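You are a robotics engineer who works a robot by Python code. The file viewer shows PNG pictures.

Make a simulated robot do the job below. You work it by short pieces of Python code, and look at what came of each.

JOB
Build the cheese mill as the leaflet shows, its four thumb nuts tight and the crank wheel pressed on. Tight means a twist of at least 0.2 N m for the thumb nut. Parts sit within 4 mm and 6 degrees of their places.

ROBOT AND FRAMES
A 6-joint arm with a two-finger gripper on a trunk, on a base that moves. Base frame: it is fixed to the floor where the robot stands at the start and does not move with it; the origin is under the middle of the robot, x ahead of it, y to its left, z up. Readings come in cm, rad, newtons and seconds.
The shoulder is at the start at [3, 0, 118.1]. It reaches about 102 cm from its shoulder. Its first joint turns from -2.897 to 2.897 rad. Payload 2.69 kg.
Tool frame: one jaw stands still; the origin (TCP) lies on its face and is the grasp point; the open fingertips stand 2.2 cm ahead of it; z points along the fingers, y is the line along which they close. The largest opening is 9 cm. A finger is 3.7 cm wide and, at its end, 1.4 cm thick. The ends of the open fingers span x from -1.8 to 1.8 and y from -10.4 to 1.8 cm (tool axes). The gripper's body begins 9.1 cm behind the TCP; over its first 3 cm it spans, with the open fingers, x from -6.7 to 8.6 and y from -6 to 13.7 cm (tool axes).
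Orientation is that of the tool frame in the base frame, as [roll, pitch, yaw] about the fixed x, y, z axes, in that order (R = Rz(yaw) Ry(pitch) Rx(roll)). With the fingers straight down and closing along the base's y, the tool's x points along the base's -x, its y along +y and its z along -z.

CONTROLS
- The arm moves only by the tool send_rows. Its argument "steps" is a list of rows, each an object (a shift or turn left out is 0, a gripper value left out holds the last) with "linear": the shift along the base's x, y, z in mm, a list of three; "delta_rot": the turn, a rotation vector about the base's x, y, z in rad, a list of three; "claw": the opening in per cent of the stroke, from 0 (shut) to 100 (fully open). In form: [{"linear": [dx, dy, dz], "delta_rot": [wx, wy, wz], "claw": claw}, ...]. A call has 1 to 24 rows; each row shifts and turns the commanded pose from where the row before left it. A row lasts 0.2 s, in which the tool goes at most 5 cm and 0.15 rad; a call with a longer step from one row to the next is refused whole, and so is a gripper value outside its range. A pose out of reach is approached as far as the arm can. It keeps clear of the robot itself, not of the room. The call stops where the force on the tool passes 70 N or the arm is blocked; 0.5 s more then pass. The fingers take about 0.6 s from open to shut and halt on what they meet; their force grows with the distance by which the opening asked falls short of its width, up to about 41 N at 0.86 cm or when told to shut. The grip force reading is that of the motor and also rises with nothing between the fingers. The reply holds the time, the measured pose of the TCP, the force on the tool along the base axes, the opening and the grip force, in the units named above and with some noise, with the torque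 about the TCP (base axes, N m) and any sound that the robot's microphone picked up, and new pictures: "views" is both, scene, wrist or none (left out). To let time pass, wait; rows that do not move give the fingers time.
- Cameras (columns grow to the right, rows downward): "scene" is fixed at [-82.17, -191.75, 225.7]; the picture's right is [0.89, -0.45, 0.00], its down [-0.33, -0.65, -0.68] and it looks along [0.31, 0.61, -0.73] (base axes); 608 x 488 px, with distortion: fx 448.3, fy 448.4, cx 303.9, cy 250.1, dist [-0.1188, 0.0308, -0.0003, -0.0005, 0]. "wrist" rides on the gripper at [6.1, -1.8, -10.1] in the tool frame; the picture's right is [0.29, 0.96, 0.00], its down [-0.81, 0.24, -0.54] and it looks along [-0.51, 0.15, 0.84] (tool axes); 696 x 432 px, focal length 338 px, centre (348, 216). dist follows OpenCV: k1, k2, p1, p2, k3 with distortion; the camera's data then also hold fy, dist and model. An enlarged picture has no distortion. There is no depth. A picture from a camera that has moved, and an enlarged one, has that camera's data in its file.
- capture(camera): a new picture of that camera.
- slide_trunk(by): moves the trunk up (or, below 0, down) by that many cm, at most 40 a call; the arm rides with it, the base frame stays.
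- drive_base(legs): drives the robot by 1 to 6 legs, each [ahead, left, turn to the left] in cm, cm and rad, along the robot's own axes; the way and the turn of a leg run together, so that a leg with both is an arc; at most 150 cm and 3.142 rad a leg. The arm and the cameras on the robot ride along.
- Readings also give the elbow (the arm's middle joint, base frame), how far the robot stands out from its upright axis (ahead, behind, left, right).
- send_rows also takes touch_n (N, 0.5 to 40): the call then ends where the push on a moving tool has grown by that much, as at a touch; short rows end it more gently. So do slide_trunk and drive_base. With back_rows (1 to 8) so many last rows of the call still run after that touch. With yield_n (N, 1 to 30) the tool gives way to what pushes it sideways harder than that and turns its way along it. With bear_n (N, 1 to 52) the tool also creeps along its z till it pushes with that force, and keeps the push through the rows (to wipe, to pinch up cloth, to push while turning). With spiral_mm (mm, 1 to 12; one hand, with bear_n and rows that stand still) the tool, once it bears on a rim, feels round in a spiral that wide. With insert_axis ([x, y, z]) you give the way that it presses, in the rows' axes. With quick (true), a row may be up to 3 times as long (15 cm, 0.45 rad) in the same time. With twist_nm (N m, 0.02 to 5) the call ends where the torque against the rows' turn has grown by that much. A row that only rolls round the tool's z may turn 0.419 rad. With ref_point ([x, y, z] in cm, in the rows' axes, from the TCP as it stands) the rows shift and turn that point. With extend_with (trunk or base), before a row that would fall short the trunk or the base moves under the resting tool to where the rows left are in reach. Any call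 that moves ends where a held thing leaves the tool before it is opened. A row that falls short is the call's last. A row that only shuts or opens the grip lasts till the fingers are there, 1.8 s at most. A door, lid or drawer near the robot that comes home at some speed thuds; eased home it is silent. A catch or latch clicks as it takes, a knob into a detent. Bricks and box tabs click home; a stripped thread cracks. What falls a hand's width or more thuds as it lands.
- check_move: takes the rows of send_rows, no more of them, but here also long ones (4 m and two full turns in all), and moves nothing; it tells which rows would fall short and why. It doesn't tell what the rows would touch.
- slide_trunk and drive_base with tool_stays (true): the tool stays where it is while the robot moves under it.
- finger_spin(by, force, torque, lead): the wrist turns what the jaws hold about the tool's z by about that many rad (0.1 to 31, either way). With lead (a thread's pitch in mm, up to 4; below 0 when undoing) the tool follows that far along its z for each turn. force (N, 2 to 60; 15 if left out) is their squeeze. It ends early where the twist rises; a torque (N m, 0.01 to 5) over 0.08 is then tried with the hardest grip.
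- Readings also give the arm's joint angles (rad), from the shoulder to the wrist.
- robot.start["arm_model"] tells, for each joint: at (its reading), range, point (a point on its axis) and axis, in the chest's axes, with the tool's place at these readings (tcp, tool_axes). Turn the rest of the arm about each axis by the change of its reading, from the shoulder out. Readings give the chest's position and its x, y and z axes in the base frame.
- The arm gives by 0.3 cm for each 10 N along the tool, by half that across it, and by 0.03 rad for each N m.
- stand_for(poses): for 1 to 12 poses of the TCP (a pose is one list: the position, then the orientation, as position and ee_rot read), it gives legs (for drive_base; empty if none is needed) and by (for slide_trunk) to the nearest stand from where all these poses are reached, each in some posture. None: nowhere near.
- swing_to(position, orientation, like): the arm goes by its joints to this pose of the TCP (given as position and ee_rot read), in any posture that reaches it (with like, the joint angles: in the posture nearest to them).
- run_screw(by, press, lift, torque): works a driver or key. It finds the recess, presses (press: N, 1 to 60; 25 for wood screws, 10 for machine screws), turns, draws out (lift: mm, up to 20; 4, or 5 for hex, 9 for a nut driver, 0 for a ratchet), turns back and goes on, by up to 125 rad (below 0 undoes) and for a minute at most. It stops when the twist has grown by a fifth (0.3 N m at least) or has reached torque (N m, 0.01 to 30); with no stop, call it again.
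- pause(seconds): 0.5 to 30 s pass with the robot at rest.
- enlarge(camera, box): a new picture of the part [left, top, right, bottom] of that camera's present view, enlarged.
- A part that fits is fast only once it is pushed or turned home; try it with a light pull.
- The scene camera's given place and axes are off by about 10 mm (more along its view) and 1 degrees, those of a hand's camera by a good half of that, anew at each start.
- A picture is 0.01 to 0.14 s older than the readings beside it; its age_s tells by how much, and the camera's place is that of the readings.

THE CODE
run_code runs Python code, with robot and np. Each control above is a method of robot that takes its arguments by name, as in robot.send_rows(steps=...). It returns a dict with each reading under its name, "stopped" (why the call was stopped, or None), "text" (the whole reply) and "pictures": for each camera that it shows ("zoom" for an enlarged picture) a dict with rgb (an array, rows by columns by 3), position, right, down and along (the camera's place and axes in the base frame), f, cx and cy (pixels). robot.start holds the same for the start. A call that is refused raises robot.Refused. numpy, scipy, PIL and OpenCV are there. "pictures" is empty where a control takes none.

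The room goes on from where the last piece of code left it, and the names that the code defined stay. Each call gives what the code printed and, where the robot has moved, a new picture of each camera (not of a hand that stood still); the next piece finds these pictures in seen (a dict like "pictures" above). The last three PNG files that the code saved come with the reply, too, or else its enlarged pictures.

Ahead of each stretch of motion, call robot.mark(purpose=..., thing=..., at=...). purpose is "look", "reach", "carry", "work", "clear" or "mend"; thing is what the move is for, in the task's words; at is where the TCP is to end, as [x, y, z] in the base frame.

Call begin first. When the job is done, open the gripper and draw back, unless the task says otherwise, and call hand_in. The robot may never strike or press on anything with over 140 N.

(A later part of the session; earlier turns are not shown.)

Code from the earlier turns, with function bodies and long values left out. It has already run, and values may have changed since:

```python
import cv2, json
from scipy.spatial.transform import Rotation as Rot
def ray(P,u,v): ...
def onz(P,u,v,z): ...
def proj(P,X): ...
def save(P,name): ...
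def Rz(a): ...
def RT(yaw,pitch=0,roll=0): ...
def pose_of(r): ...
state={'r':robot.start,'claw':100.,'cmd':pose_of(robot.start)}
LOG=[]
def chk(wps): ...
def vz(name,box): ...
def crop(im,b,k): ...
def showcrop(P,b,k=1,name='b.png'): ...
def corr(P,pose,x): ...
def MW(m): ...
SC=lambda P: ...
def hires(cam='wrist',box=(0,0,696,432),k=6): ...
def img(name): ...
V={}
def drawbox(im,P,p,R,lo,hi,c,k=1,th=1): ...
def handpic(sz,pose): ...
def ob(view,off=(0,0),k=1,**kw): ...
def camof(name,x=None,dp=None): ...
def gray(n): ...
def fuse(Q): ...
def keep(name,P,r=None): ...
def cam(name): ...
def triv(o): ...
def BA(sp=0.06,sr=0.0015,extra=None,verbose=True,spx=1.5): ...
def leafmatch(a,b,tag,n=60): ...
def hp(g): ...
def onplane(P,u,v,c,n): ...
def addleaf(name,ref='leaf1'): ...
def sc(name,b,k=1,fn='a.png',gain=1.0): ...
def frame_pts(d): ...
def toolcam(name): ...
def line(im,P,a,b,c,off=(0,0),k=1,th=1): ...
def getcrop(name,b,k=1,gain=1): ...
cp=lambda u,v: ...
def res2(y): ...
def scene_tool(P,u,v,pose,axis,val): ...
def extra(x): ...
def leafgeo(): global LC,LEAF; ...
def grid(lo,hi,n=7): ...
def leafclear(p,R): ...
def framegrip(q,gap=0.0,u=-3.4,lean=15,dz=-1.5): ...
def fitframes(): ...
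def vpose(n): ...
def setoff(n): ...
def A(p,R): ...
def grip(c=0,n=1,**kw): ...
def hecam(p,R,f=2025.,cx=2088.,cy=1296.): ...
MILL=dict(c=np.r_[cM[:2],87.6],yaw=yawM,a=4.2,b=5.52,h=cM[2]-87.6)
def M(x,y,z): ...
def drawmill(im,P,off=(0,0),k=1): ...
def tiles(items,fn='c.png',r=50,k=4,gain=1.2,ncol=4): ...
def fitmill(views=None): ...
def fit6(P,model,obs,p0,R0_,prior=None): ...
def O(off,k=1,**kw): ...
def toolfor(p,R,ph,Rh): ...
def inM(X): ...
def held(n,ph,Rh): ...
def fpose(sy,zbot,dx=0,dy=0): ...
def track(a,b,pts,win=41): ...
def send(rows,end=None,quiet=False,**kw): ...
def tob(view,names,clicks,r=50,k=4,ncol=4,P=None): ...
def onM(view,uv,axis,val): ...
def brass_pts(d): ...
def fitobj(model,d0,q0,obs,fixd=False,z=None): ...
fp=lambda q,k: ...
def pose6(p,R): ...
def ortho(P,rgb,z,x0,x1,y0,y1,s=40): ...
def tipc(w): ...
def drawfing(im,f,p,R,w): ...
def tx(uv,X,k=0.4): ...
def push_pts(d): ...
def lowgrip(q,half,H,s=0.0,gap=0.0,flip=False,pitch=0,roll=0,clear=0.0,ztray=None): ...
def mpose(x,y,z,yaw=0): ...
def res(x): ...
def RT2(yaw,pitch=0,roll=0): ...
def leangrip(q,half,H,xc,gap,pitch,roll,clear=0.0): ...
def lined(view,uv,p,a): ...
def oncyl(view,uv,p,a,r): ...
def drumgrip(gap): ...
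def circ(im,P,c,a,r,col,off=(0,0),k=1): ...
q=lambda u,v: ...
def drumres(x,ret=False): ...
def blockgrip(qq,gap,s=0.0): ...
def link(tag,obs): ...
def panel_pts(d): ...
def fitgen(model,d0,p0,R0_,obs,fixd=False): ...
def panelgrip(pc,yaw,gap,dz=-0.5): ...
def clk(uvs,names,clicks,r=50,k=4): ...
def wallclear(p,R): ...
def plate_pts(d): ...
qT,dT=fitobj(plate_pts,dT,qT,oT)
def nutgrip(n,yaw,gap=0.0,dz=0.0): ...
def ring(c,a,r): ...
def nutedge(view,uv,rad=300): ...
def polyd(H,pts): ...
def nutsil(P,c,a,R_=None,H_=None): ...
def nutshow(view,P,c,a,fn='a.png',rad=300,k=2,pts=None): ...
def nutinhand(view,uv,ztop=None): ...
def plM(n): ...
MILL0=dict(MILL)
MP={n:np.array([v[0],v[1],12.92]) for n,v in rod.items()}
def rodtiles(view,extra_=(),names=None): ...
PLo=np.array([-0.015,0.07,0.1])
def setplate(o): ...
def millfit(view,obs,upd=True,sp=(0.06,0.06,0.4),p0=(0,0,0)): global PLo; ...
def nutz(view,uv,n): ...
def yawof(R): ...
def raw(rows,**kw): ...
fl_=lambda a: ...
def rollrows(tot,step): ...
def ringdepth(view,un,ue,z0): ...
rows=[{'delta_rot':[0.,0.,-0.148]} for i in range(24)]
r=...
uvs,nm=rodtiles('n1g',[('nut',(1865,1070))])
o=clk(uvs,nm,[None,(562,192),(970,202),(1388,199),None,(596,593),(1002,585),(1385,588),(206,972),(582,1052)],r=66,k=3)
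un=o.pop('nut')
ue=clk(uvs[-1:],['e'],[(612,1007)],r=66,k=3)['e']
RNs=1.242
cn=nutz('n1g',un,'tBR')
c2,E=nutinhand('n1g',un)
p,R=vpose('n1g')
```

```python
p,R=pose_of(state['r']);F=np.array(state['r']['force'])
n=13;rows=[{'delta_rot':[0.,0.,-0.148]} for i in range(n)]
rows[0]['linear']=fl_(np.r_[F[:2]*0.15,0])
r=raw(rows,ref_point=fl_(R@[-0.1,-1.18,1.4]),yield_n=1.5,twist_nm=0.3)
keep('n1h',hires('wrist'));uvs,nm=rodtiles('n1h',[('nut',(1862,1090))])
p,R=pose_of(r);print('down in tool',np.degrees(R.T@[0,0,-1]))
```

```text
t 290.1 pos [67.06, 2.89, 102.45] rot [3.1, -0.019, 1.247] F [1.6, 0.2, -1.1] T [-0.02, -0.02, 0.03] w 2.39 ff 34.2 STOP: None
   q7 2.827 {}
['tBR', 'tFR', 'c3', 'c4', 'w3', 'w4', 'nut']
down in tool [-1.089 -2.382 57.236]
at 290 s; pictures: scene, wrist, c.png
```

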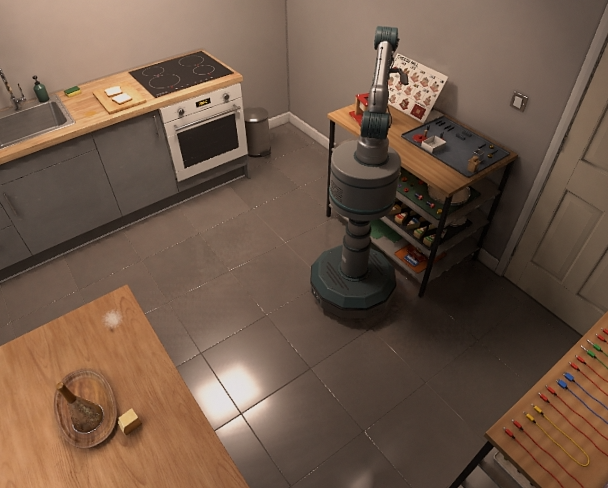

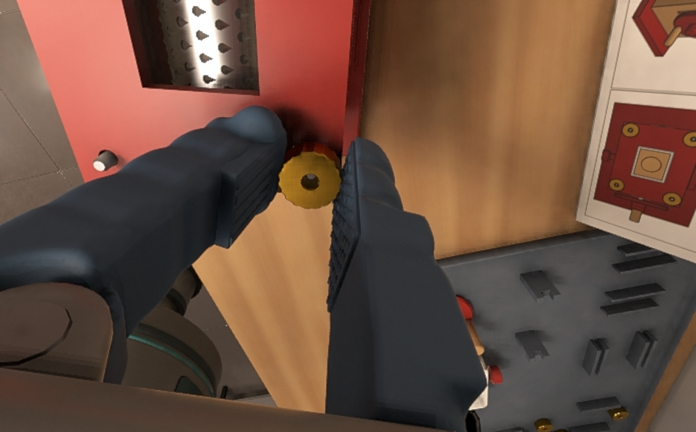

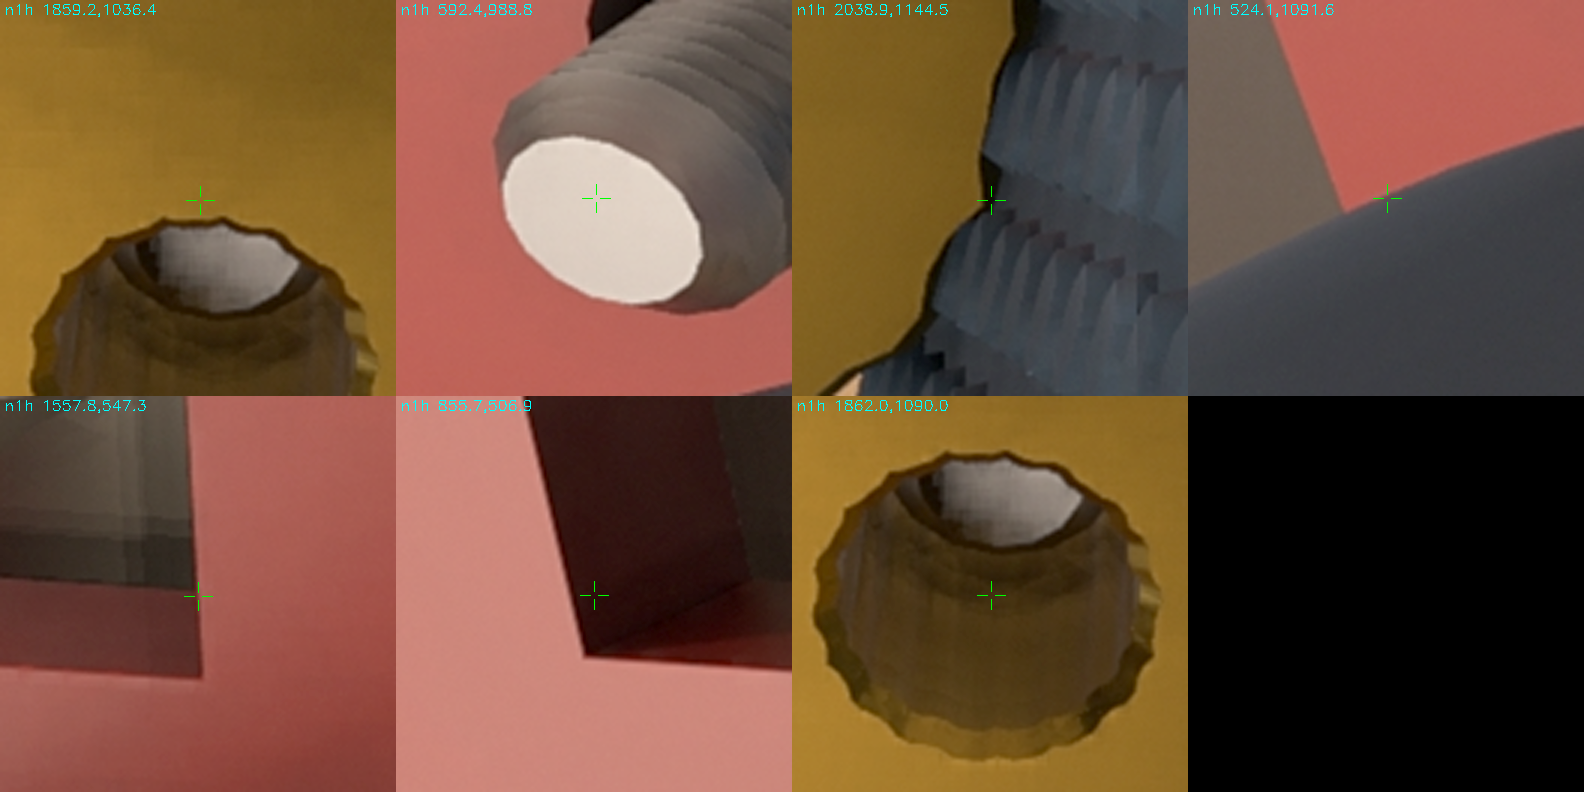

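```python
from scipy.ndimage import map_coordinates
def holefind(view,z=0.95,guess=None,rad=70):
    T=toolcam(view);g=proj(T,np.array(guess if guess is not None else [0,-1.3,z]))[0]
    x0,y0=int(g[0])-200,int(g[1])-200;I=np.log(np.array(img(view)[y0:y0+400,x0:x0+400]).astype(np.float32)+12)
    I=cv2.GaussianBlur(I,(0,0),1.8);gx=cv2.Sobel(I,cv2.CV_32F,1,0);gy=cv2.Sobel(I,cv2.CV_32F,0,1)
    c=onz(T,*g,z);best=None;S=np.zeros((2*rad+1,2*rad+1))
    for r_,wt in ((0.375,1.0),(0.325,0.6)):
        u=proj(T,ring(c+[0,0,0.05*(r_<0.35)],np.array([0,0,1.]),r_))-[x0,y0];t=np.roll(u,-1,0)-np.roll(u,1,0);n=np.c_[t[:,1],-t[:,0]];n/=np.linalg.norm(n,axis=1)[:,None]
        for q,nn in zip(np.round(u).astype(int),n):
            sl=np.s_[q[1]-rad:q[1]+rad+1,q[0]-rad:q[0]+rad+1];S+=wt*np.sqrt(np.linalg.norm(gx[sl]*nn[0]+gy[sl]*nn[1],axis=2))
    S=cv2.GaussianBlur(S,(0,0),1.5);j,i=np.unravel_index(S.argmax(),S.shape);return g+[i-rad,j-rad]
for v in ('n1c','n1d','n1e','n1f','n1g','n1h'): print(v,holefind(v))
o=clk(uvs,nm,[None,(603,220),None,None,(202,678),(585,657),(987,606)],r=66,k=3);un=o.pop('nut');print(un)
ue=clk(uvs[-1:],['e'],[(1008,552)],r=66,k=3)['e']
millfit('n1h',o,p0=(0,0,0))
cn=nutz('n1h',un,'tBR');c2,E=nutinhand('n1h',un);print(c2)
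def ringdepth(view,un,ue,z0):
    T=toolcam(view);c=onz(T,*un,z0);a=vpose(view)[1].T@[0,0,-1.];o_,d=ray(T,*ue)
    from scipy.optimize import brentq
    f=lambda h:np.linalg.norm(o_+d*((c+a*h-o_)@a)/(d@a)-(c+a*h))-0.3
    return brentq(f,0.25,1.8)
print('d',ringdepth('n1h',un,ue,cn[2]))
save(np.zeros((8,8,3),np.uint8),'a.png')
```

```text
n1c [1865.566 1062.056]
n1d [1865.566 1059.056]
n1e [1861.566 1083.056]
n1f [1828.566 1063.056]
n1g [1858.566 1096.056]
n1h [1859.566 1095.056]
[1860.667 1093.667]
millfit 0.4 [ 0.124 -0.047 -0.509 -0.116 -0.    -0.    -0.028 -0.    -0.152]
mill moved [-0.101 -0.354  0.   ] -2.5958787267143535
nut top [ 4.163 -5.498 13.554] in tool [-0.155 -1.173  0.907]
[-0.079 -1.177  0.761]
d 0.8813496985886651
at 290 s; pictures: a.png
```

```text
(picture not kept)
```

```python
def nutcam(name='tmp',z=0.9,guess=None):
    keep(name,hires('wrist',(232,144,348,216)) if False else hires('wrist',(232,72,464,288)))
    off=np.array([2088-V[name]['cx'],1296-V[name]['cy']]);u=holefind(name,z,guess);return u
def nutloc(ztop,name='tmp',guess=None):
    """nut's top centre in the tool frame, its height being known"""
    p,R=pose_of(state['r']);z=(p[2]-M(0,0,ztop)[2])/-R[2,2]+(R[2,1]*-1.2)/-R[2,2]
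    u=nutcam(name,z,guess);return onz(toolcam(name),*u,z),u
def windback(ztop,ztip,q7=-2.8):
    cn,u=nutloc(ztop);p,R=pose_of(state['r']);top=p+R@cn;F=np.array(state['r']['force'])
    ref=np.array([0,-1.66,2.2]);Rv=RT(yawof(R));tgt=np.r_[top[:2]+F[:2]*0.008,M(0,0,ztip)[2]]
    rows=[{'claw':37.},{'linear':fl_((tgt-(p+R@ref))*10),'delta_rot':fl_(Rot.from_matrix(Rv@R.T).as_rotvec())},{'linear':[0.,0.,0.]}]+rollrows(state['r']['joint angles'][-1]-q7,0.31)
    print('nut',cn,rows[1]['linear'],len(rows));assert len(rows)<=24
    return raw(rows,ref_point=fl_(R@ref),quick=True)
def regrip(ztop,ztip,claw=22.):
    cn,u=nutloc(ztop,guess=[0,-1.55,0.9]);p,R=pose_of(state['r']);d=R@[cn[0],cn[1]+1.215,0];d[2]=(M(0,0,ztip)[2]+2.2-p[2])*0.6
    print('nut',cn,d);assert np.linalg.norm(d[:2])<0.8
    return raw([{'linear':fl_(d*10)},{'claw':claw}])
def forward(ztop,tw=0.15,q7=2.85,**kw):
    while True:
        cn,u=nutloc(ztop);r=state['r'];p,R=pose_of(r);left=q7-r['joint angles'][-1]
        if left<0.2: return r
        n=min(24,int(np.ceil(left/0.148)));a=min(left/n,0.148);print('nut',cn,n)
        r=raw([{'delta_rot':[0.,0.,-a]} for i in range(n)],ref_point=fl_(R@[cn[0],-1.19,1.4]),yield_n=1.5,twist_nm=tw,**kw)
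        if r['stopped']: return r
zt=13.62
robot.mark(purpose='work',thing='thumb nut',at=fl_(M(4.2,-5.5,14.5)))
windback(zt,12.36);regrip(zt,12.36);r=forward(zt)
keep('n1i',hires('wrist'));uvs,nm=rodtiles('n1i',[('nut',holefind('n1i'))],names=['tFR','tBL','tFL','w3','w4'])
```

```text
nut [-0.261 -1.173  1.083] [3.3963530487277183, -4.065683874256489, -1.247442552995608] 23
t 295.3 pos [66.88, 1.76, 102.12] rot [-3.134, 0.002, 0.594] F [-0.1, 0.0, -0.7] T [0.01, -0.04, -0.03] w 3.25 ff 0.2 STOP: None
   q7 -2.868 {}
nut [ 0.078 -1.085  0.811] [ 0.137 -0.064  0.083]
t 296.1 pos [67.15, 1.79, 102.22] rot [-3.133, 0.001, 0.591] F [0.1, 0.6, -0.1] T [-0.02, 0.0, 0.0] w 1.99 ff 0.7 STOP: None
   q7 -2.868 {}
nut [ 0.065 -1.042  0.912] 24
t 301.4 pos [66.21, 3.8, 102.3] rot [-3.137, 0.0, -2.961] F [-0.5, -0.3, 0.2] T [-0.01, 0.02, -0.02] w 1.99 ff 0.1 STOP: None
   q7 0.737 {}
nut [-0.416 -1.672  0.987] 15
t 304.9 pos [68.19, 2.77, 102.31] rot [-3.131, 0.002, 1.205] F [-0.4, -0.2, 0.8] T [0.01, 0.01, -0.02] w 1.99 ff 0.0 STOP: None
   q7 2.8 {}
['tFR', 'w3', 'w4', 'nut']
at 305 s; pictures: scene, wrist, c.png
```

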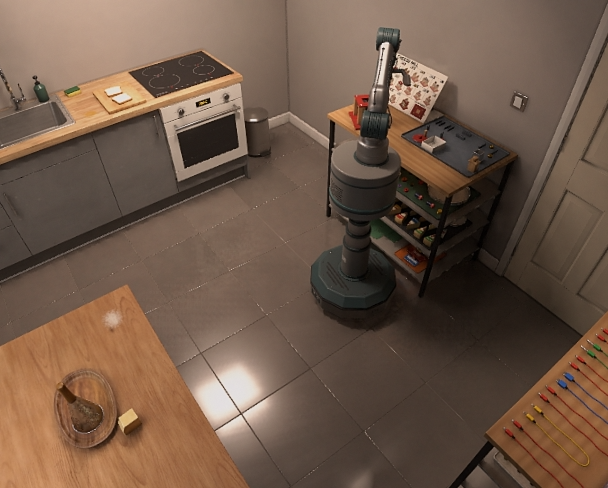

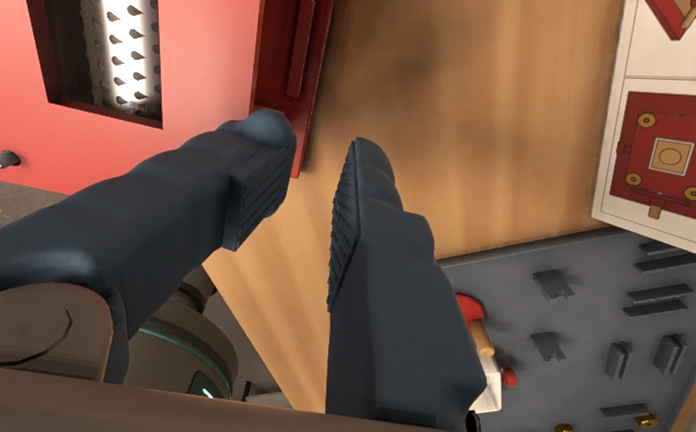

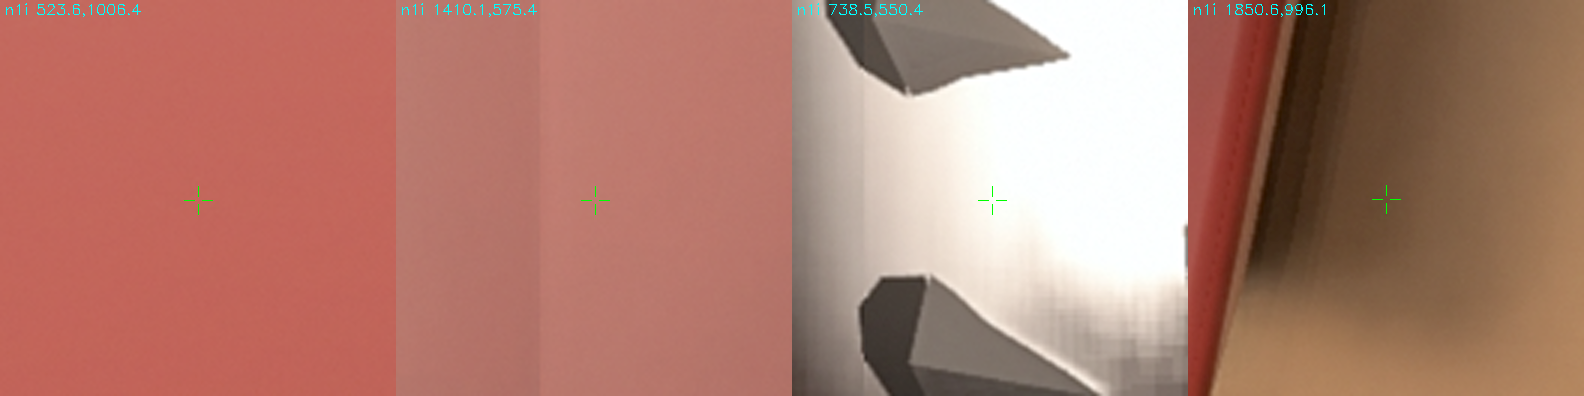

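```python
sc('n1i',(0,0,4176,2592),0.38,'a.png',1.2)
Z=robot.enlarge(camera='scene',box=[325,75,405,140])['pictures']['zoom'];save(Z,'b.png')
for L_ in LOG[-5:]: print(L_['text'].replace('\n',' | ')[-420:])
sc('tmp',(0,0,1392,1296),0.6,'c.png',1.2)
```

```text
.2 | joint angles: [-0.899, 0.644, 0.0, 1.651, -0.044, 0.813, 2.827] | elbow: [46.85, -21.44, 148.3] | joints allow a turn about the tool's z of: [0.175, -5.76] | trunk travel left (down, up): [-25.0, 29.0] | robot x, y, heading: [26.58, -42.99, 0.003] | stands out: [53.8, 27.0, 54.7, 27.0] | chest position: [27.09, -42.77, 118.07] | chest axes: [[1.0, 0.0032, -0.0026], [-0.0032, 1.0, -0.0025], [0.0026, 0.0025, 1.0]]
e: 0.2 | joint angles: [-0.873, 0.639, 0.0, 1.665, 0.01, 0.834, -2.868] | elbow: [47.27, -21.74, 148.17] | joints allow a turn about the tool's z of: [5.76, 0.0] | trunk travel left (down, up): [-25.0, 29.0] | robot x, y, heading: [26.57, -43.0, 0.003] | stands out: [50.1, 27.0, 52.0, 27.0] | chest position: [27.06, -42.78, 118.07] | chest axes: [[1.0, 0.0034, -0.0024], [-0.0034, 1.0, -0.0024], [0.0024, 0.0025, 1.0]]
: 0.7 | joint angles: [-0.869, 0.639, 0.0, 1.662, 0.01, 0.838, -2.868] | elbow: [47.24, -22.14, 148.31] | joints allow a turn about the tool's z of: [5.76, 0.0] | trunk travel left (down, up): [-25.0, 29.0] | robot x, y, heading: [26.58, -42.99, 0.003] | stands out: [50.2, 27.0, 51.9, 27.0] | chest position: [27.05, -42.79, 118.07] | chest axes: [[1.0, 0.0034, -0.0024], [-0.0034, 1.0, -0.0023], [0.0023, 0.0023, 1.0]]
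 | joint angles: [-0.908, 0.663, 0.0, 1.616, -0.005, 0.862, 0.737] | elbow: [46.93, -20.71, 147.68] | joints allow a turn about the tool's z of: [2.269, -3.665] | trunk travel left (down, up): [-25.0, 29.0] | robot x, y, heading: [26.58, -42.99, 0.003] | stands out: [45.8, 27.0, 62.2, 27.0] | chest position: [27.05, -42.79, 118.07] | chest axes: [[1.0, 0.0034, -0.0024], [-0.0034, 1.0, -0.0023], [0.0023, 0.0023, 1.0]]
 0.0 | joint angles: [-0.866, 0.672, 0.0, 1.599, 0.012, 0.871, 2.8] | elbow: [47.92, -21.48, 147.46] | joints allow a turn about the tool's z of: [0.175, -5.76] | trunk travel left (down, up): [-25.0, 29.0] | robot x, y, heading: [26.58, -42.99, 0.003] | stands out: [54.9, 27.0, 54.5, 27.0] | chest position: [27.06, -42.78, 118.07] | chest axes: [[1.0, 0.0034, -0.0024], [-0.0034, 1.0, -0.0024], [0.0024, 0.0024, 1.0]]
at 305 s; pictures: a.png, b.png, c.png
```

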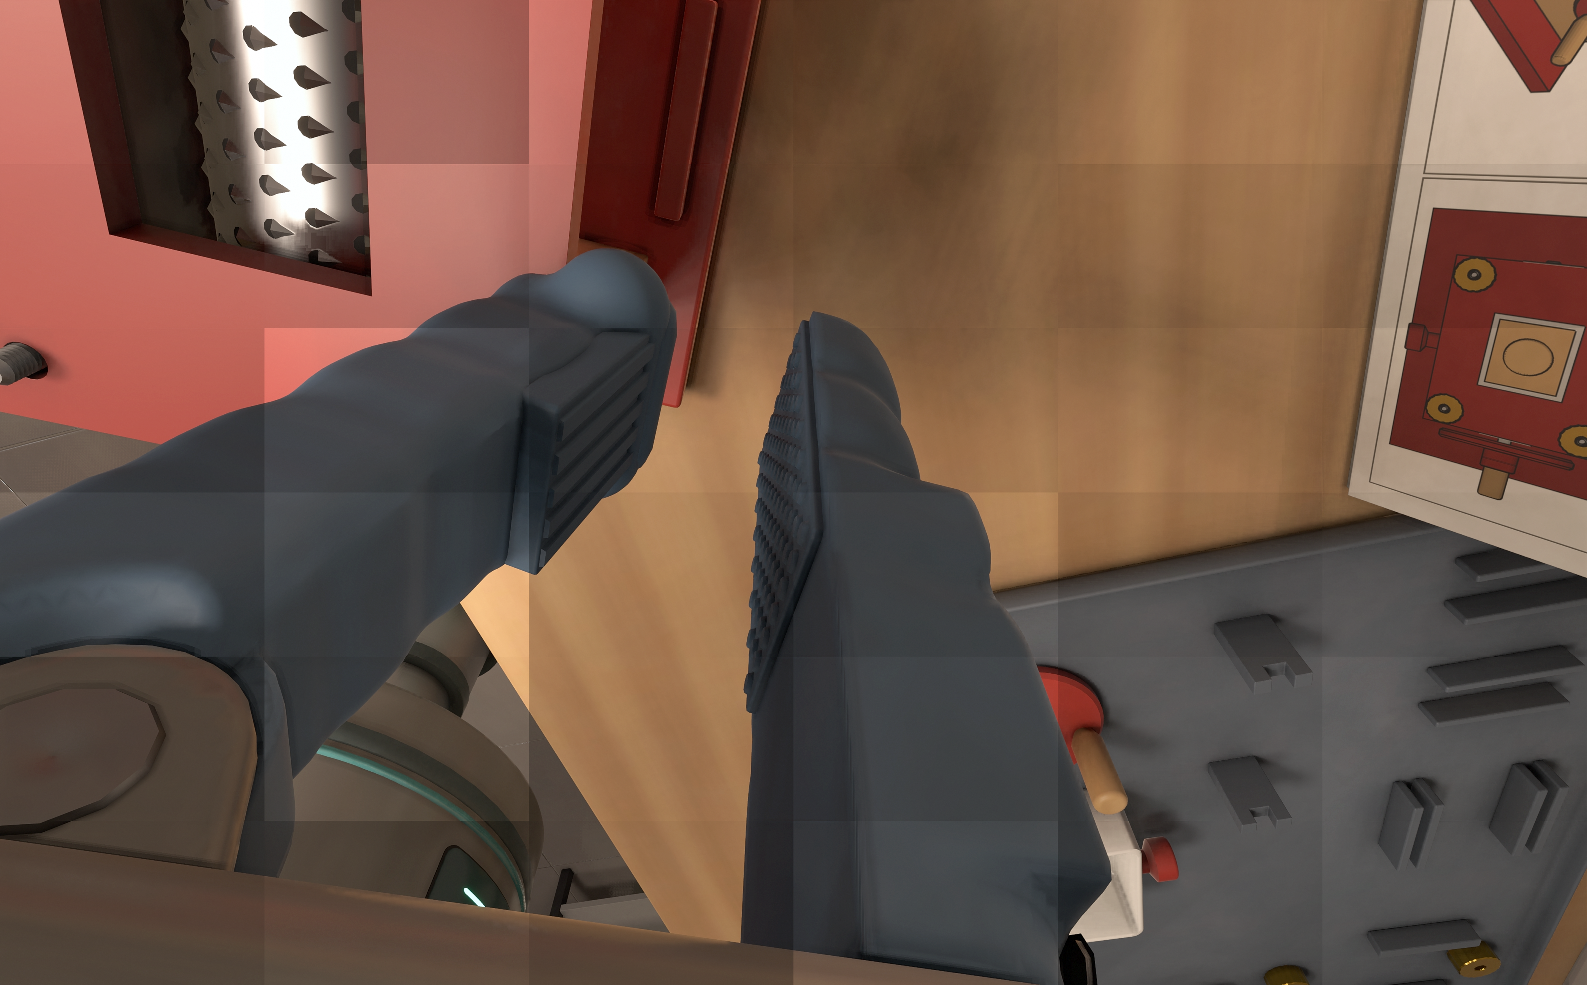

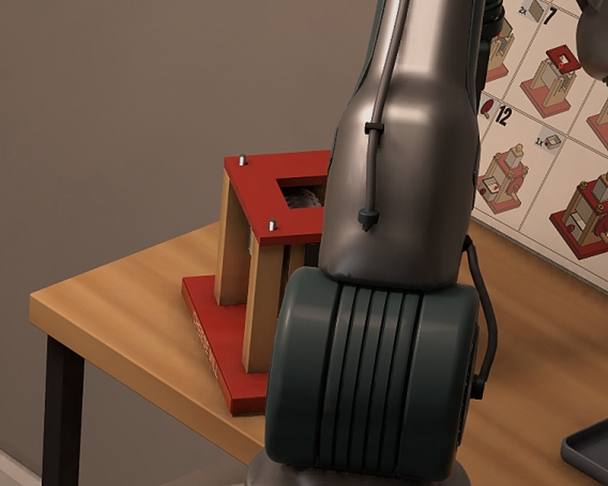

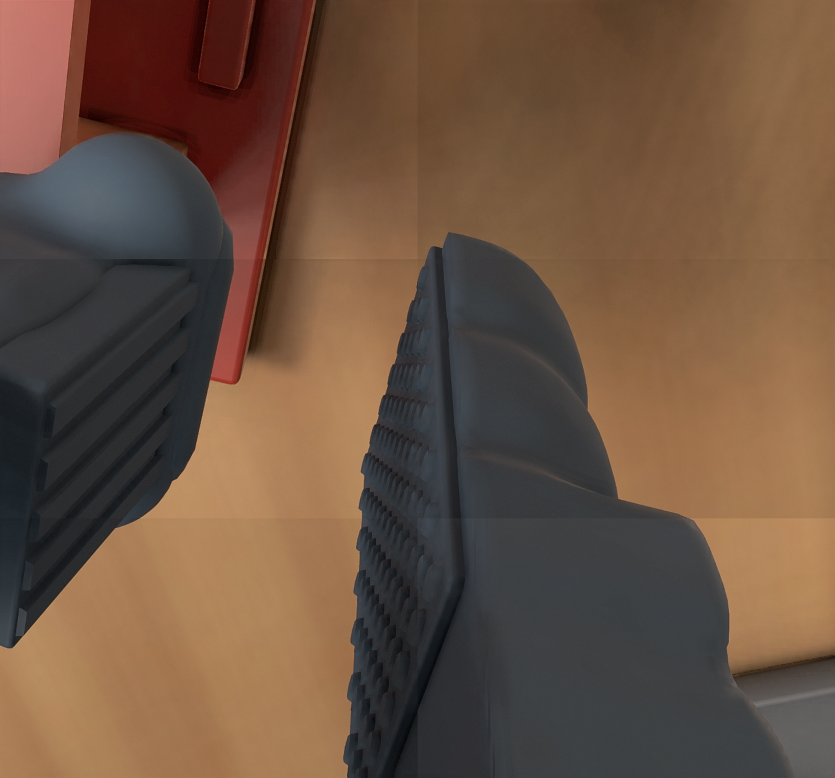

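```python
P=camof('n1i');setplate([0,0,0])
w4=onz(P,109/.38,234/.38,M(0,0,12.16)[2]);w3=onz(P,372/.38,296/.38,M(0,0,12.16)[2]);d=w3-w4;yw=np.degrees(np.arctan2(d[1],d[0]));print(w4,w3,np.linalg.norm(d),yw)
MILL['yaw']=yw;MILL['c']=np.r_[((w3+w4)/2-Rz(yw)@[0,-dT[2]/2,0])[:2],MILL['c'][2]];print(MILL,MILL0)
for uv in [(681,408),(655,216),(683,222)]: print(onM('n1i',np.array(uv)/.38,2,0),onM('n1i',np.array(uv)/.38,2,1))
Zs=SC(Z)
for uv in [(30,295),(262,445),(222,222)]: print('table',onz(Zs,*uv,85.9))
for uv in [(461,600),(668,930)]: print('table edge (wrist)',onz(P,*(np.array(uv)/.38),85.9))
for uv in [(182,277),(232,398)]: print('base corners',onz(Zs,*uv,87.7),inM(onz(Zs,*uv,87.7)))
for uv in [(242,156),(273,221)]: print('rods',onz(Zs,*uv,100.62),inM(onz(Zs,*uv,100.62)))
p,R=pose_of(state['r']);print('TCP in M',inM(p),'nut in tool',R.T@(M(4.2,-5.5,13.6)-p))
for nm_ in ('c1','c2','c3','c4'): print(nm_,M(*MP[nm_]))
print([M(sx*7.45,sy*10,0) for sx in (-1,1) for sy in (-1,1)])
print([MILL0['c']+Rz(MILL0['yaw'])@[sx*7.45,sy*10,0] for sx in (-1,1) for sy in (-1,1)])
```

```text
[56.96   6.759 99.859] [61.09   5.299 99.859] 4.38027055256796 -19.465163094376138
{'c': array([59.881,  8.45 , 87.699]), 'yaw': np.float64(-19.465163094376138), 'a': np.float64(4.1993205627274435), 'b': np.float64(5.499963606618442), 'h': np.float64(12.925153854104463)} {'c': array([62.707,  9.534, 87.699]), 'yaw': np.float64(-4.294297261096668), 'a': np.float64(4.1993205627274435), 'b': np.float64(5.499963606618442), 'h': np.float64(12.925153854104463)}
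[ 7.573 -9.739  0.   ] [ 7.608 -9.217  1.   ]
[ 5.56  -3.131  0.   ] [ 5.673 -2.865  1.   ]
[ 6.471 -3.09   0.   ] [ 6.548 -2.825  1.   ]
table [44.763 26.8   85.9  ]
table [49.713 -2.985 85.9  ]
table [66.143 30.104 85.9  ]
table edge (wrist) [ 51.468 -13.12   85.9  ]
table edge (wrist) [ 56.084 -42.566  85.9  ]
base corners [56.158 20.578 87.7  ] [-7.551 10.195  0.001]
base corners [49.631  1.77  87.7  ] [-7.438 -9.713  0.001]
rods [ 57.763  15.325 100.62 ] [-4.288  5.777 12.921]
rods [ 54.205   4.871 100.62 ] [-4.159 -5.266 12.921]
TCP in M [ 9.727 -2.586 14.611] nut in tool [-3.055 -5.438  1.075]
c1 [67.327 13.018 99.861]
c2 [56.959 16.683 99.861]
c3 [62.803  0.216 99.861]
c4 [52.434  3.881 99.861]
[array([49.524,  1.504, 87.699]), array([56.189, 20.361, 87.699]), array([63.573, -3.461, 87.699]), array([70.237, 15.396, 87.699])]
[array([54.529,  0.12 , 87.699]), array([56.027, 20.064, 87.699]), array([69.388, -0.995, 87.699]), array([70.885, 18.948, 87.699])]
at 305 s; pictures: none, as the robot has not moved
```

```python
ROLL=5.0
def nutpose(rodn,yaw,ztip,yn=-1.66,xy=None):
    """tool pose with the rod's axis at (0,yn) at the height of the nut's top edge and the fixed tip at ztip"""
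    R=RT(yaw,0,ROLL);a=M(*MP[rodn]) if xy is None else np.r_[xy,0]
    p=a-R@[0,yn,1.1];p[2]=M(0,0,ztip)[2]-(R@[0,0,2.2])[2];return p,R
p,R=pose_of(state['r']);tot=state['r']['joint angles'][-1]+2.7
y1=yawof(R);pt,Rt=nutpose('tBR',y1+np.degrees(tot),14.3)
ref=np.array([0,-1.66,1.1]);dlt=(pt+Rt@ref)-(p+R@ref)
rows=[{'linear':[0.,0.,10.],'claw':38.},{'linear':[0.,0.,14.],'delta_rot':fl_(Rot.from_matrix(RT(y1,0,ROLL)@R.T).as_rotvec())}]
rr=rollrows(tot,0.31);w=np.array([x['delta_rot'][2] for x in rr])/tot
for x,f in zip(rr,w): x['linear']=fl_((dlt-[0,0,2.4])*10*f)
rows+=rr;print(len(rows),dlt)
robot.mark(purpose='mend',thing='thumb nut',at=fl_(pt))
r=raw(rows,ref_point=fl_(R@ref),quick=True)
keep('n1j',hires('wrist'));sc('n1j',(0,0,4176,2592),0.38,'a.png',1.2)
```

```text
22 [-4.62  -1.501  1.722]
t 309.8 pos [62.7, 0.49, 104.21] rot [3.052, -0.001, 0.429] F [-0.1, 0.7, -0.4] T [0.0, -0.01, 0.0] w 3.39 ff 0.1 STOP: None
   q7 -2.546 {}
at 310 s; pictures: scene, wrist, a.png
```

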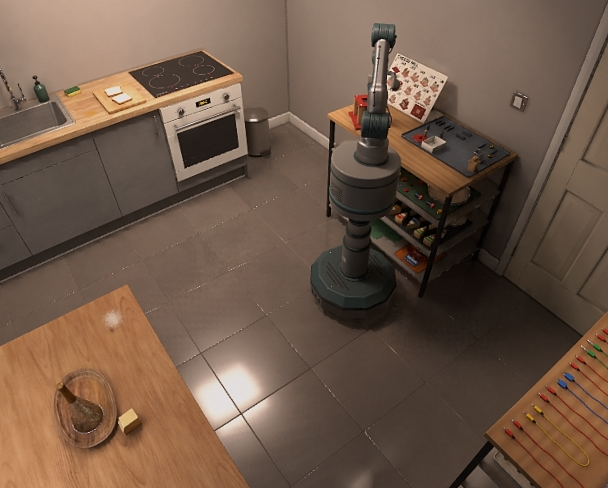

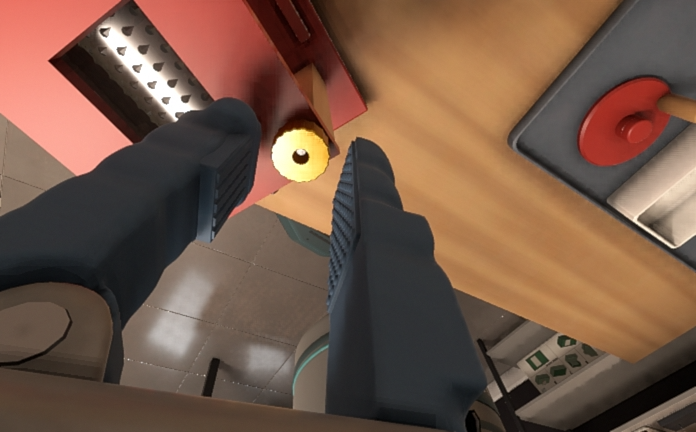

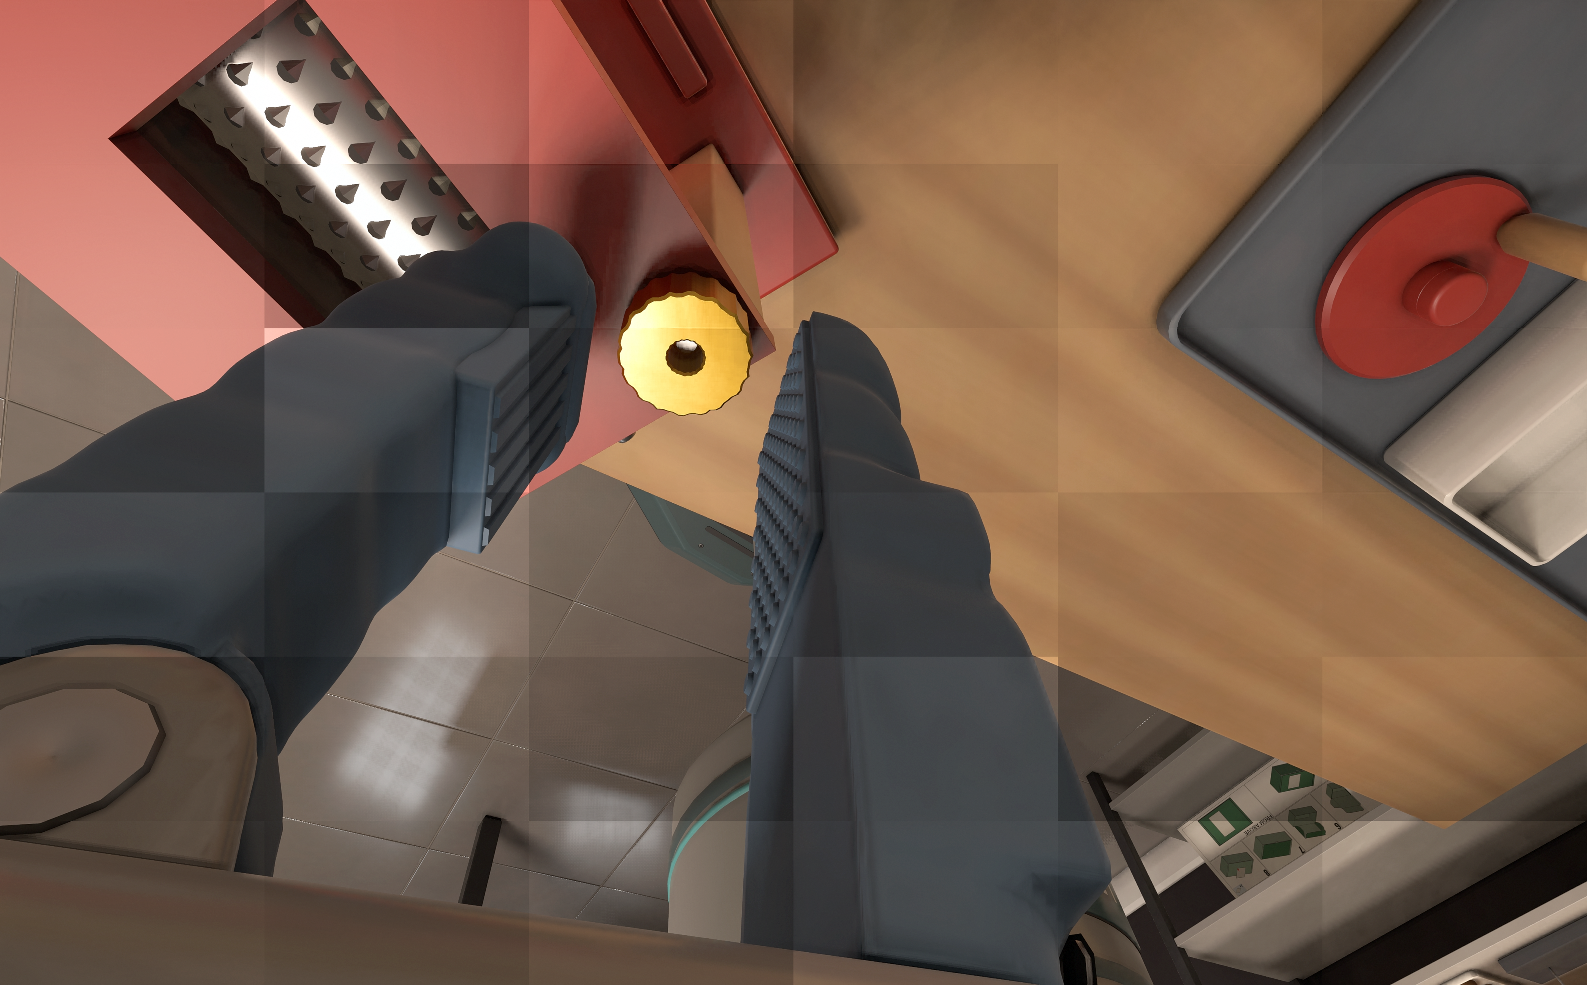

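```python
def nutfind(view,guess,rad=70,zr=0.5):
    """top centre of a nut in the tool frame, from the hole and the rim; returns point, hole pixel, score"""
    T=toolcam(view);a=vpose(view)[1].T@[0,0,-1.] if V[view].get('onrod',True) else np.array([0,0,1.])
    g=proj(T,np.array(guess,float))[0];W=340
    x0,y0=max(int(g[0])-W,0),max(int(g[1])-W,0);I=np.log(np.array(img(view)[y0:y0+2*W,x0:x0+2*W]).astype(np.float32)+12)
    I=cv2.GaussianBlur(I,(0,0),1.8);gx=cv2.Sobel(I,cv2.CV_32F,1,0);gy=cv2.Sobel(I,cv2.CV_32F,0,1)
    def nrm(u):
        t=np.roll(u,-1,0)-np.roll(u,1,0);n=np.c_[t[:,1],-t[:,0]];return n/np.linalg.norm(n,axis=1)[:,None]
    S=np.zeros((2*rad+1,2*rad+1));c=np.array(guess,float)
    for r_,wt in ((0.375,1.0),(0.325,0.6)):
        u=proj(T,ring(c+a*0.05*(r_<0.35),a,r_))-[x0,y0]
        for q,nn in zip(np.round(u).astype(int),nrm(u)):
            sl=np.s_[q[1]-rad:q[1]+rad+1,q[0]-rad:q[0]+rad+1];S+=wt*np.sqrt(np.linalg.norm(gx[sl]*nn[0]+gy[sl]*nn[1],axis=2))
    S=cv2.GaussianBlur(S,(0,0),1.5);j,i=np.unravel_index(S.argmax(),S.shape);uh=g+[i-rad,j-rad];sc_=S.max()/np.median(S)
    # rim: scalloped ring with 20 teeth, phase and depth searched
    e1=np.cross(a,[0.3,1,0.2]);e1/=np.linalg.norm(e1);e2=np.cross(a,e1);t=np.linspace(0,2*np.pi,240,endpoint=False);D=np.outer(np.cos(t),e1)+np.outer(np.sin(t),e2)
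    zs=guess[2]+np.arange(-zr,zr+.01,0.02);sc2=[]
    for z in zs:
        c=onz(T,*uh,z);best=0
        for phs in np.linspace(0,2*np.pi,8,endpoint=False):
            tot=0
            for r_,dz in ((RNs,0.05),(RNs-0.05,0)):
                u=proj(T,c+a*dz+D*(r_+0.018*np.cos(NT*t+phs))[:,None])-[x0,y0];n=nrm(u);q=np.clip(np.round(u).astype(int),0,[I.shape[1]-1,I.shape[0]-1])
                tot+=np.sqrt(np.linalg.norm(gx[q[:,1],q[:,0]]*n[:,:1]+gy[q[:,1],q[:,0]]*n[:,1:],axis=1)).mean()
            best=max(best,tot)
        sc2.append(best)
    z=zs[np.argmax(np.convolve(np.pad(sc2,2,'edge'),[1,2,3,2,1],'valid'))]
    return onz(T,*uh,z),uh,sc_,max(sc2)/min(sc2)
NT=18
for v,g_,zt_ in (('n1a',[0,-1.55,3.8],None),('n1b',[0,-1.2,1.1],None),('n1c',[0,-1.2,1.1],None),('n1d',[0,-1.2,1.1],13.76),('n1e',[0,-1.2,1.1],13.75),('n1f',[0,-1.4,0.9],13.72),('n1g',[0,-1.2,0.9],13.66),('n1h',[0,-1.2,0.9],13.63),('n1j',[0,-1.7,2.9],13.63),('n1i',[0,-1.2,1.0],13.63)):
    c,uh,s1,s2=nutfind(v,g_);p,R=V[v]['pose'];print(v,c,uh,'%.2f %.2f'%(s1,s2),'top z by reading',(p+R@c)[2]-87.699,'corrected',(vpose(v)[0]+R@c)[2]-87.699)
uvs,nm=rodtiles('n1j',names=['c3','w2'])
```

```text
n1a [ 0.175 -1.515  3.34 ] [1853.405  898.889] 3.03 2.58 top z by reading 0.13777272560582787 corrected 0.17008352791647496
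n1b [ 0.121 -1.196  0.82 ] [473.122 630.749] 3.54 2.18 top z by reading 0.05569773342513429 corrected 0.05569773342513429
n1c [ 0.1  -1.19  0.88] [1866.122 1061.749] 5.84 2.23 top z by reading 14.720332871648523 corrected 14.726851168845684
n1d [ 0.112 -1.199  0.88 ] [1865.122 1059.749] 5.48 2.02 top z by reading 14.028439708263818 corrected 14.053745232340901
n1e [-0.087 -1.179  0.92 ] [1862.122 1083.749] 2.78 2.07 top z by reading 14.057649361666364 corrected 13.971877184495654
n1f [ 0.147 -1.432  0.64 ] [1828.134 1062.736] 5.30 2.63 top z by reading 14.018181138105476 corrected 13.932606527150199
n1g [-0.026 -1.19   0.62 ] [1858.596 1096.08 ] 3.02 2.44 top z by reading 13.86928417445202 corrected 13.83830487211786
n1h [ 0.013 -1.182  0.58 ] [1860.596 1094.08 ] 3.55 2.95 top z by reading 13.998909549877354 corrected 13.8828956816388
n1j [ 0.145 -1.788  2.4  ] [1803.786  942.091] 4.06 3.54 top z by reading 13.822854321473585 corrected 13.822854321473585
n1i [ 0.342 -1.396  1.28 ] [1848.867  996.373] 2.63 1.05 top z by reading 13.25906932321594 corrected 13.25906932321594
['c3', 'w2']
at 310 s; pictures: c.png
```

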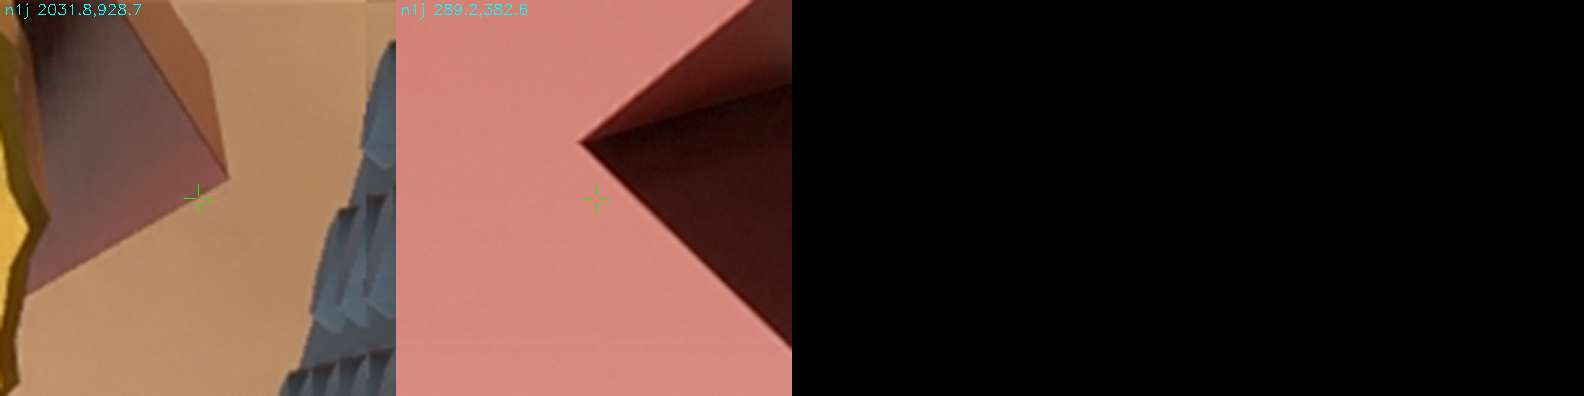

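```python
RNs=1.275
o=clk(uvs,nm,[(229,178),(579,143)],r=66,k=3)
def seenut(guess,name='tmp',show=True):
    keep(name,hires('wrist',(232,72,464,288)));c,uh,s1,s2=nutfind(name,guess)
    p,R=V[name]['pose']
    if show: print('   nut in tool',c,'score %.1f %.1f'%(s1,s2),'top z %.2f'%inM(p+R@c)[2])
    assert s2>1.55,'nut not seen'
    return c
def regrip(ztop,guess,claw=21.,ztip=12.33):
    cn=seenut(guess);p,R=pose_of(state['r']);top=p+R@cn
    def at(yn,dz=0):
        q=top-R@[0,yn,1.0];q[2]=top[2]-(ztop-ztip)-(R@[0,0,2.2])[2]+dz;return q
    q1=at(-1.5,0.1);q2=at(-1.24);assert np.linalg.norm((q2-p)[:2])<0.9
    n=int(np.ceil(np.linalg.norm(q1-p)/0.9))
    rows=[{'linear':fl_((q1-p)*10/n)} for i in range(n)]+[{'linear':fl_((q2-q1)*10)},{'claw':claw}]
    r=raw(rows);assert 2.2<r['grip_width']<2.62 and r['finger_force']>8,'no grip'
    return r
def forward(tw=0.15,q7=2.85,**kw):
    while True:
        r=state['r'];assert 2.15<r['grip_width']<2.62 and r['finger_force']>7,'no grip'
        cn=seenut([0,-1.2,1.0]);p,R=pose_of(r);left=q7-r['joint angles'][-1]
        if left<0.2: return r
        n=min(24,int(np.ceil(left/0.148)));a=min(left/n,0.148)
        r=raw([{'delta_rot':[0.,0.,-a]} for i in range(n)],ref_point=fl_(R@[cn[0],cn[1],cn[2]+0.15]),yield_n=1.5,twist_nm=tw,**kw)
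        if r['stopped']: return r
c,uh,_,_=nutfind('n1j',[0,-1.7,2.8]);p,R=V['n1j']['pose'];print(c,inM(p+R@c))
robot.mark(purpose='work',thing='thumb nut',at=fl_(M(4.2,-5.5,14.5)))
regrip(13.55,c);r=forward()
keep('n1k',hires('wrist'));uvs,nm=rodtiles('n1k',[('nut',nutfind('n1k',[0,-1.2,1.0])[1])],names=['tFR','tBL','tFL','w3','w4'])
```

```text
[ 0.037 -1.788  2.64 ] [ 4.265 -5.397 13.584]
   nut in tool [ 0.045 -1.79   2.64 ] score 4.4 1.6 top z 13.58
t 311.9 pos [62.53, 0.95, 102.25] rot [3.051, 0.0, 0.427] F [-0.8, 1.9, 2.0] T [0.03, -0.02, -0.02] w 2.49 ff 24.3 STOP: None
   q7 -2.532 {}
   nut in tool [ 0.009 -1.198  0.88 ] score 4.0 1.8 top z 13.54
t 318.7 pos [62.11, 3.05, 102.27] rot [3.052, -0.007, -3.112] F [1.7, 1.1, -0.2] T [0.04, 0.01, 0.0] w 2.45 ff 23.6 STOP: None
   q7 0.834 {}
   nut in tool [-0.019 -1.196  0.92 ] score 2.8 1.6 top z 13.52
t 321.9 pos [63.27, 1.57, 102.24] rot [3.063, -0.006, 1.177] F [0.3, 0.4, 0.3] T [-0.01, -0.01, -0.01] w 2.43 ff 22.6 STOP: None
   q7 3.009 {'out of reach, approached as far as the arm can': 'row 14 (row 14: joint 6 at its end (1 is at the shoulder); short by 0.0 cm and 0.017 rad)'}
   nut in tool [-0.082 -1.178  0.96 ] score 3.6 1.9 top z 13.52
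['tFR', 'w3', 'w4', 'nut']
at 322 s; pictures: scene, wrist, c.png
```

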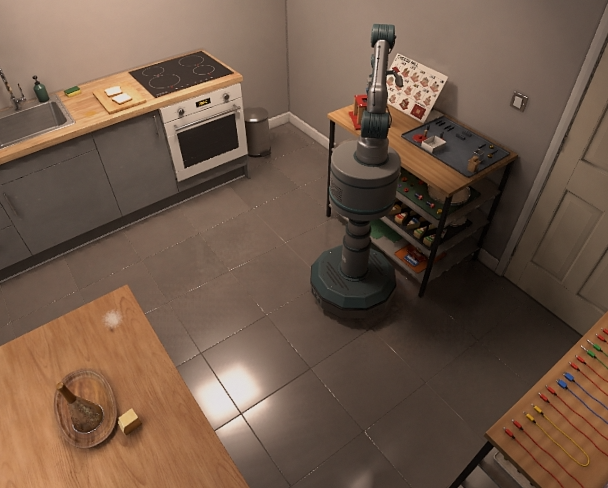

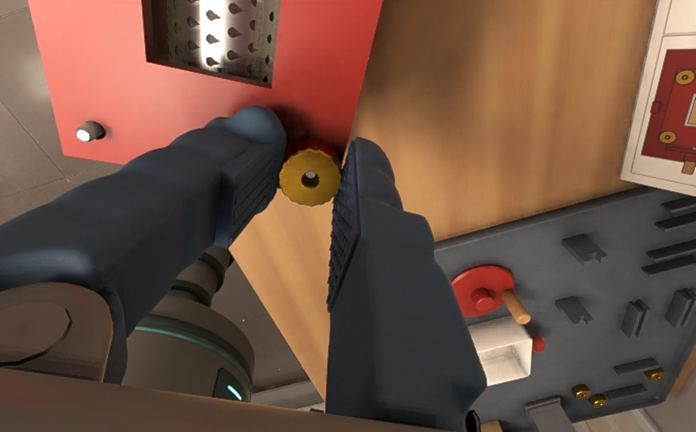

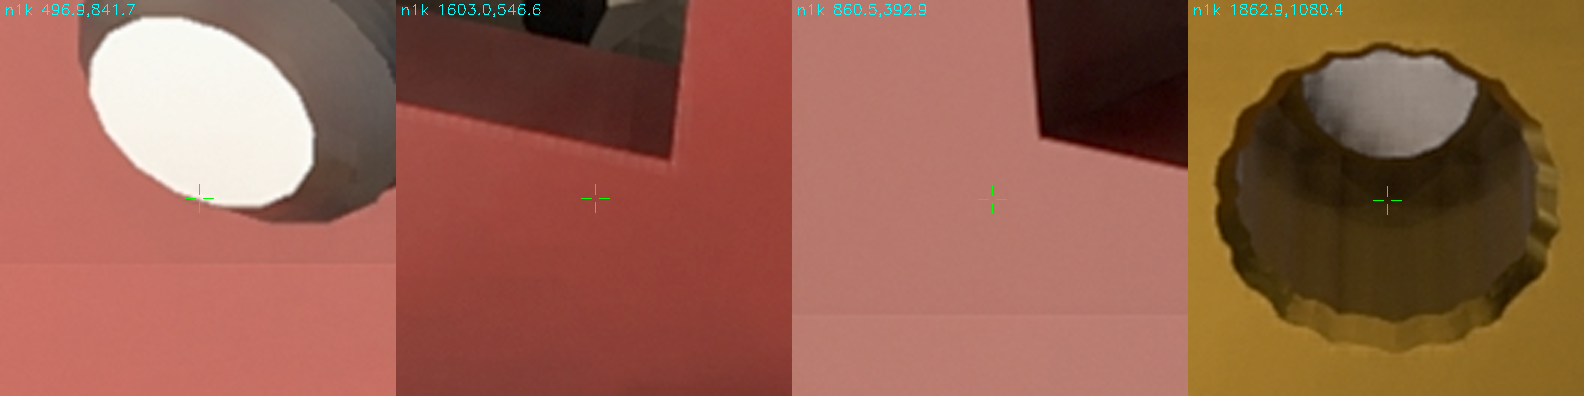

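```python
def tipdepth(view,un,ue,z0,r=0.2):
    T=toolcam(view);c=onz(T,*un,z0);a=vpose(view)[1].T@[0,0,-1.];o_,d=ray(T,*ue)
    from scipy.optimize import brentq
    f=lambda h:np.linalg.norm(o_+d*((c+a*h-o_)@a)/(d@a)-(c+a*h))-r
    return brentq(f,0.35,1.8)
ue=clk(uvs[-1:],['e'],[(1397,159)],r=66,k=3)['e'];print('top',12.92+tipdepth('n1k',uvs[-1],ue,0.96))
def windback(q7=-2.6):
    cn=seenut([0,-1.2,1.0]);p,R=pose_of(state['r']);top=p+R@cn;F=np.array(state['r']['force'])
    ref=np.array([0,-1.68,1.5]);Rv=RT(yawof(R),0,ROLL);tgt=top+np.r_[F[:2]*0.008,0];tgt[2]=(p+R@ref)[2]+0.55
    d=tgt-(p+R@ref)
    rows=[{'claw':38.},{'linear':fl_(d*10),'delta_rot':fl_(Rot.from_matrix(Rv@R.T).as_rotvec())},{'linear':[0.,0.,0.]}]+rollrows(state['r']['joint angles'][-1]-q7,0.31)
    assert len(rows)<=24 and np.linalg.norm(d)<1.0
    r=raw(rows[:1]);r=raw(rows[1:],ref_point=fl_(R@ref),quick=True,touch_n=5)
    assert not r['stopped'];return r
windback();regrip(13.48,[0,-1.68,1.5]);r=forward(q7=2.72)
keep('n1k',hires('wrist'));uvs,nm=rodtiles('n1k',[('nut',nutfind('n1k',[0,-1.2,1.0])[1])],names=['tFR','tBL','tFL','w3','w4'])
```

```text
top 13.507667162192728
   nut in tool [-0.082 -1.178  0.96 ] score 3.6 1.9 top z 13.52
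t 322.6 pos [63.19, 1.51, 102.42] rot [3.06, -0.003, 1.174] F [0.6, -0.9, 0.4] T [0.01, 0.0, 0.0] w 3.42 ff 0.1 STOP: None
   q7 3.007 {'mean force': [0.33, -0.05, -1.0]}
t 327.5 pos [62.76, 0.6, 102.86] rot [3.043, 0.003, 0.499] F [-0.7, 0.0, 0.9] T [0.02, 0.01, -0.01] w 3.42 ff 0.1 STOP: None
   q7 -2.599 {}
   nut in tool [-0.011 -1.662  1.42 ] score 4.2 1.8 top z 13.51
t 328.9 pos [62.57, 1.03, 102.45] rot [3.037, 0.003, 0.494] F [-1.4, -0.9, 1.5] T [0.04, 0.03, -0.04] w 2.44 ff 24.4 STOP: None
   q7 -2.585 {}
   nut in tool [ 0.027 -1.186  1.   ] score 4.0 1.8 top z 13.57
t 334.9 pos [62.0, 3.13, 102.27] rot [3.041, -0.001, -3.034] F [0.6, 2.2, 0.7] T [0.09, 0.01, 0.06] w 2.44 ff 23.5 STOP: None
   q7 0.74 {}
   nut in tool [ 0.014 -1.186  1.04 ] score 2.8 1.6 top z 13.42
t 338.2 pos [63.18, 1.68, 102.27] rot [3.04, 0.002, 1.279] F [1.2, -2.9, 0.4] T [-0.03, -0.04, 0.03] w 2.44 ff 23.7 STOP: None
   q7 2.937 {}
   nut in tool [ 0.006 -1.179  1.06 ] score 3.2 1.8 top z 13.34
['tFR', 'w3', 'w4', 'nut']
at 338 s; pictures: scene, wrist, c.png
```

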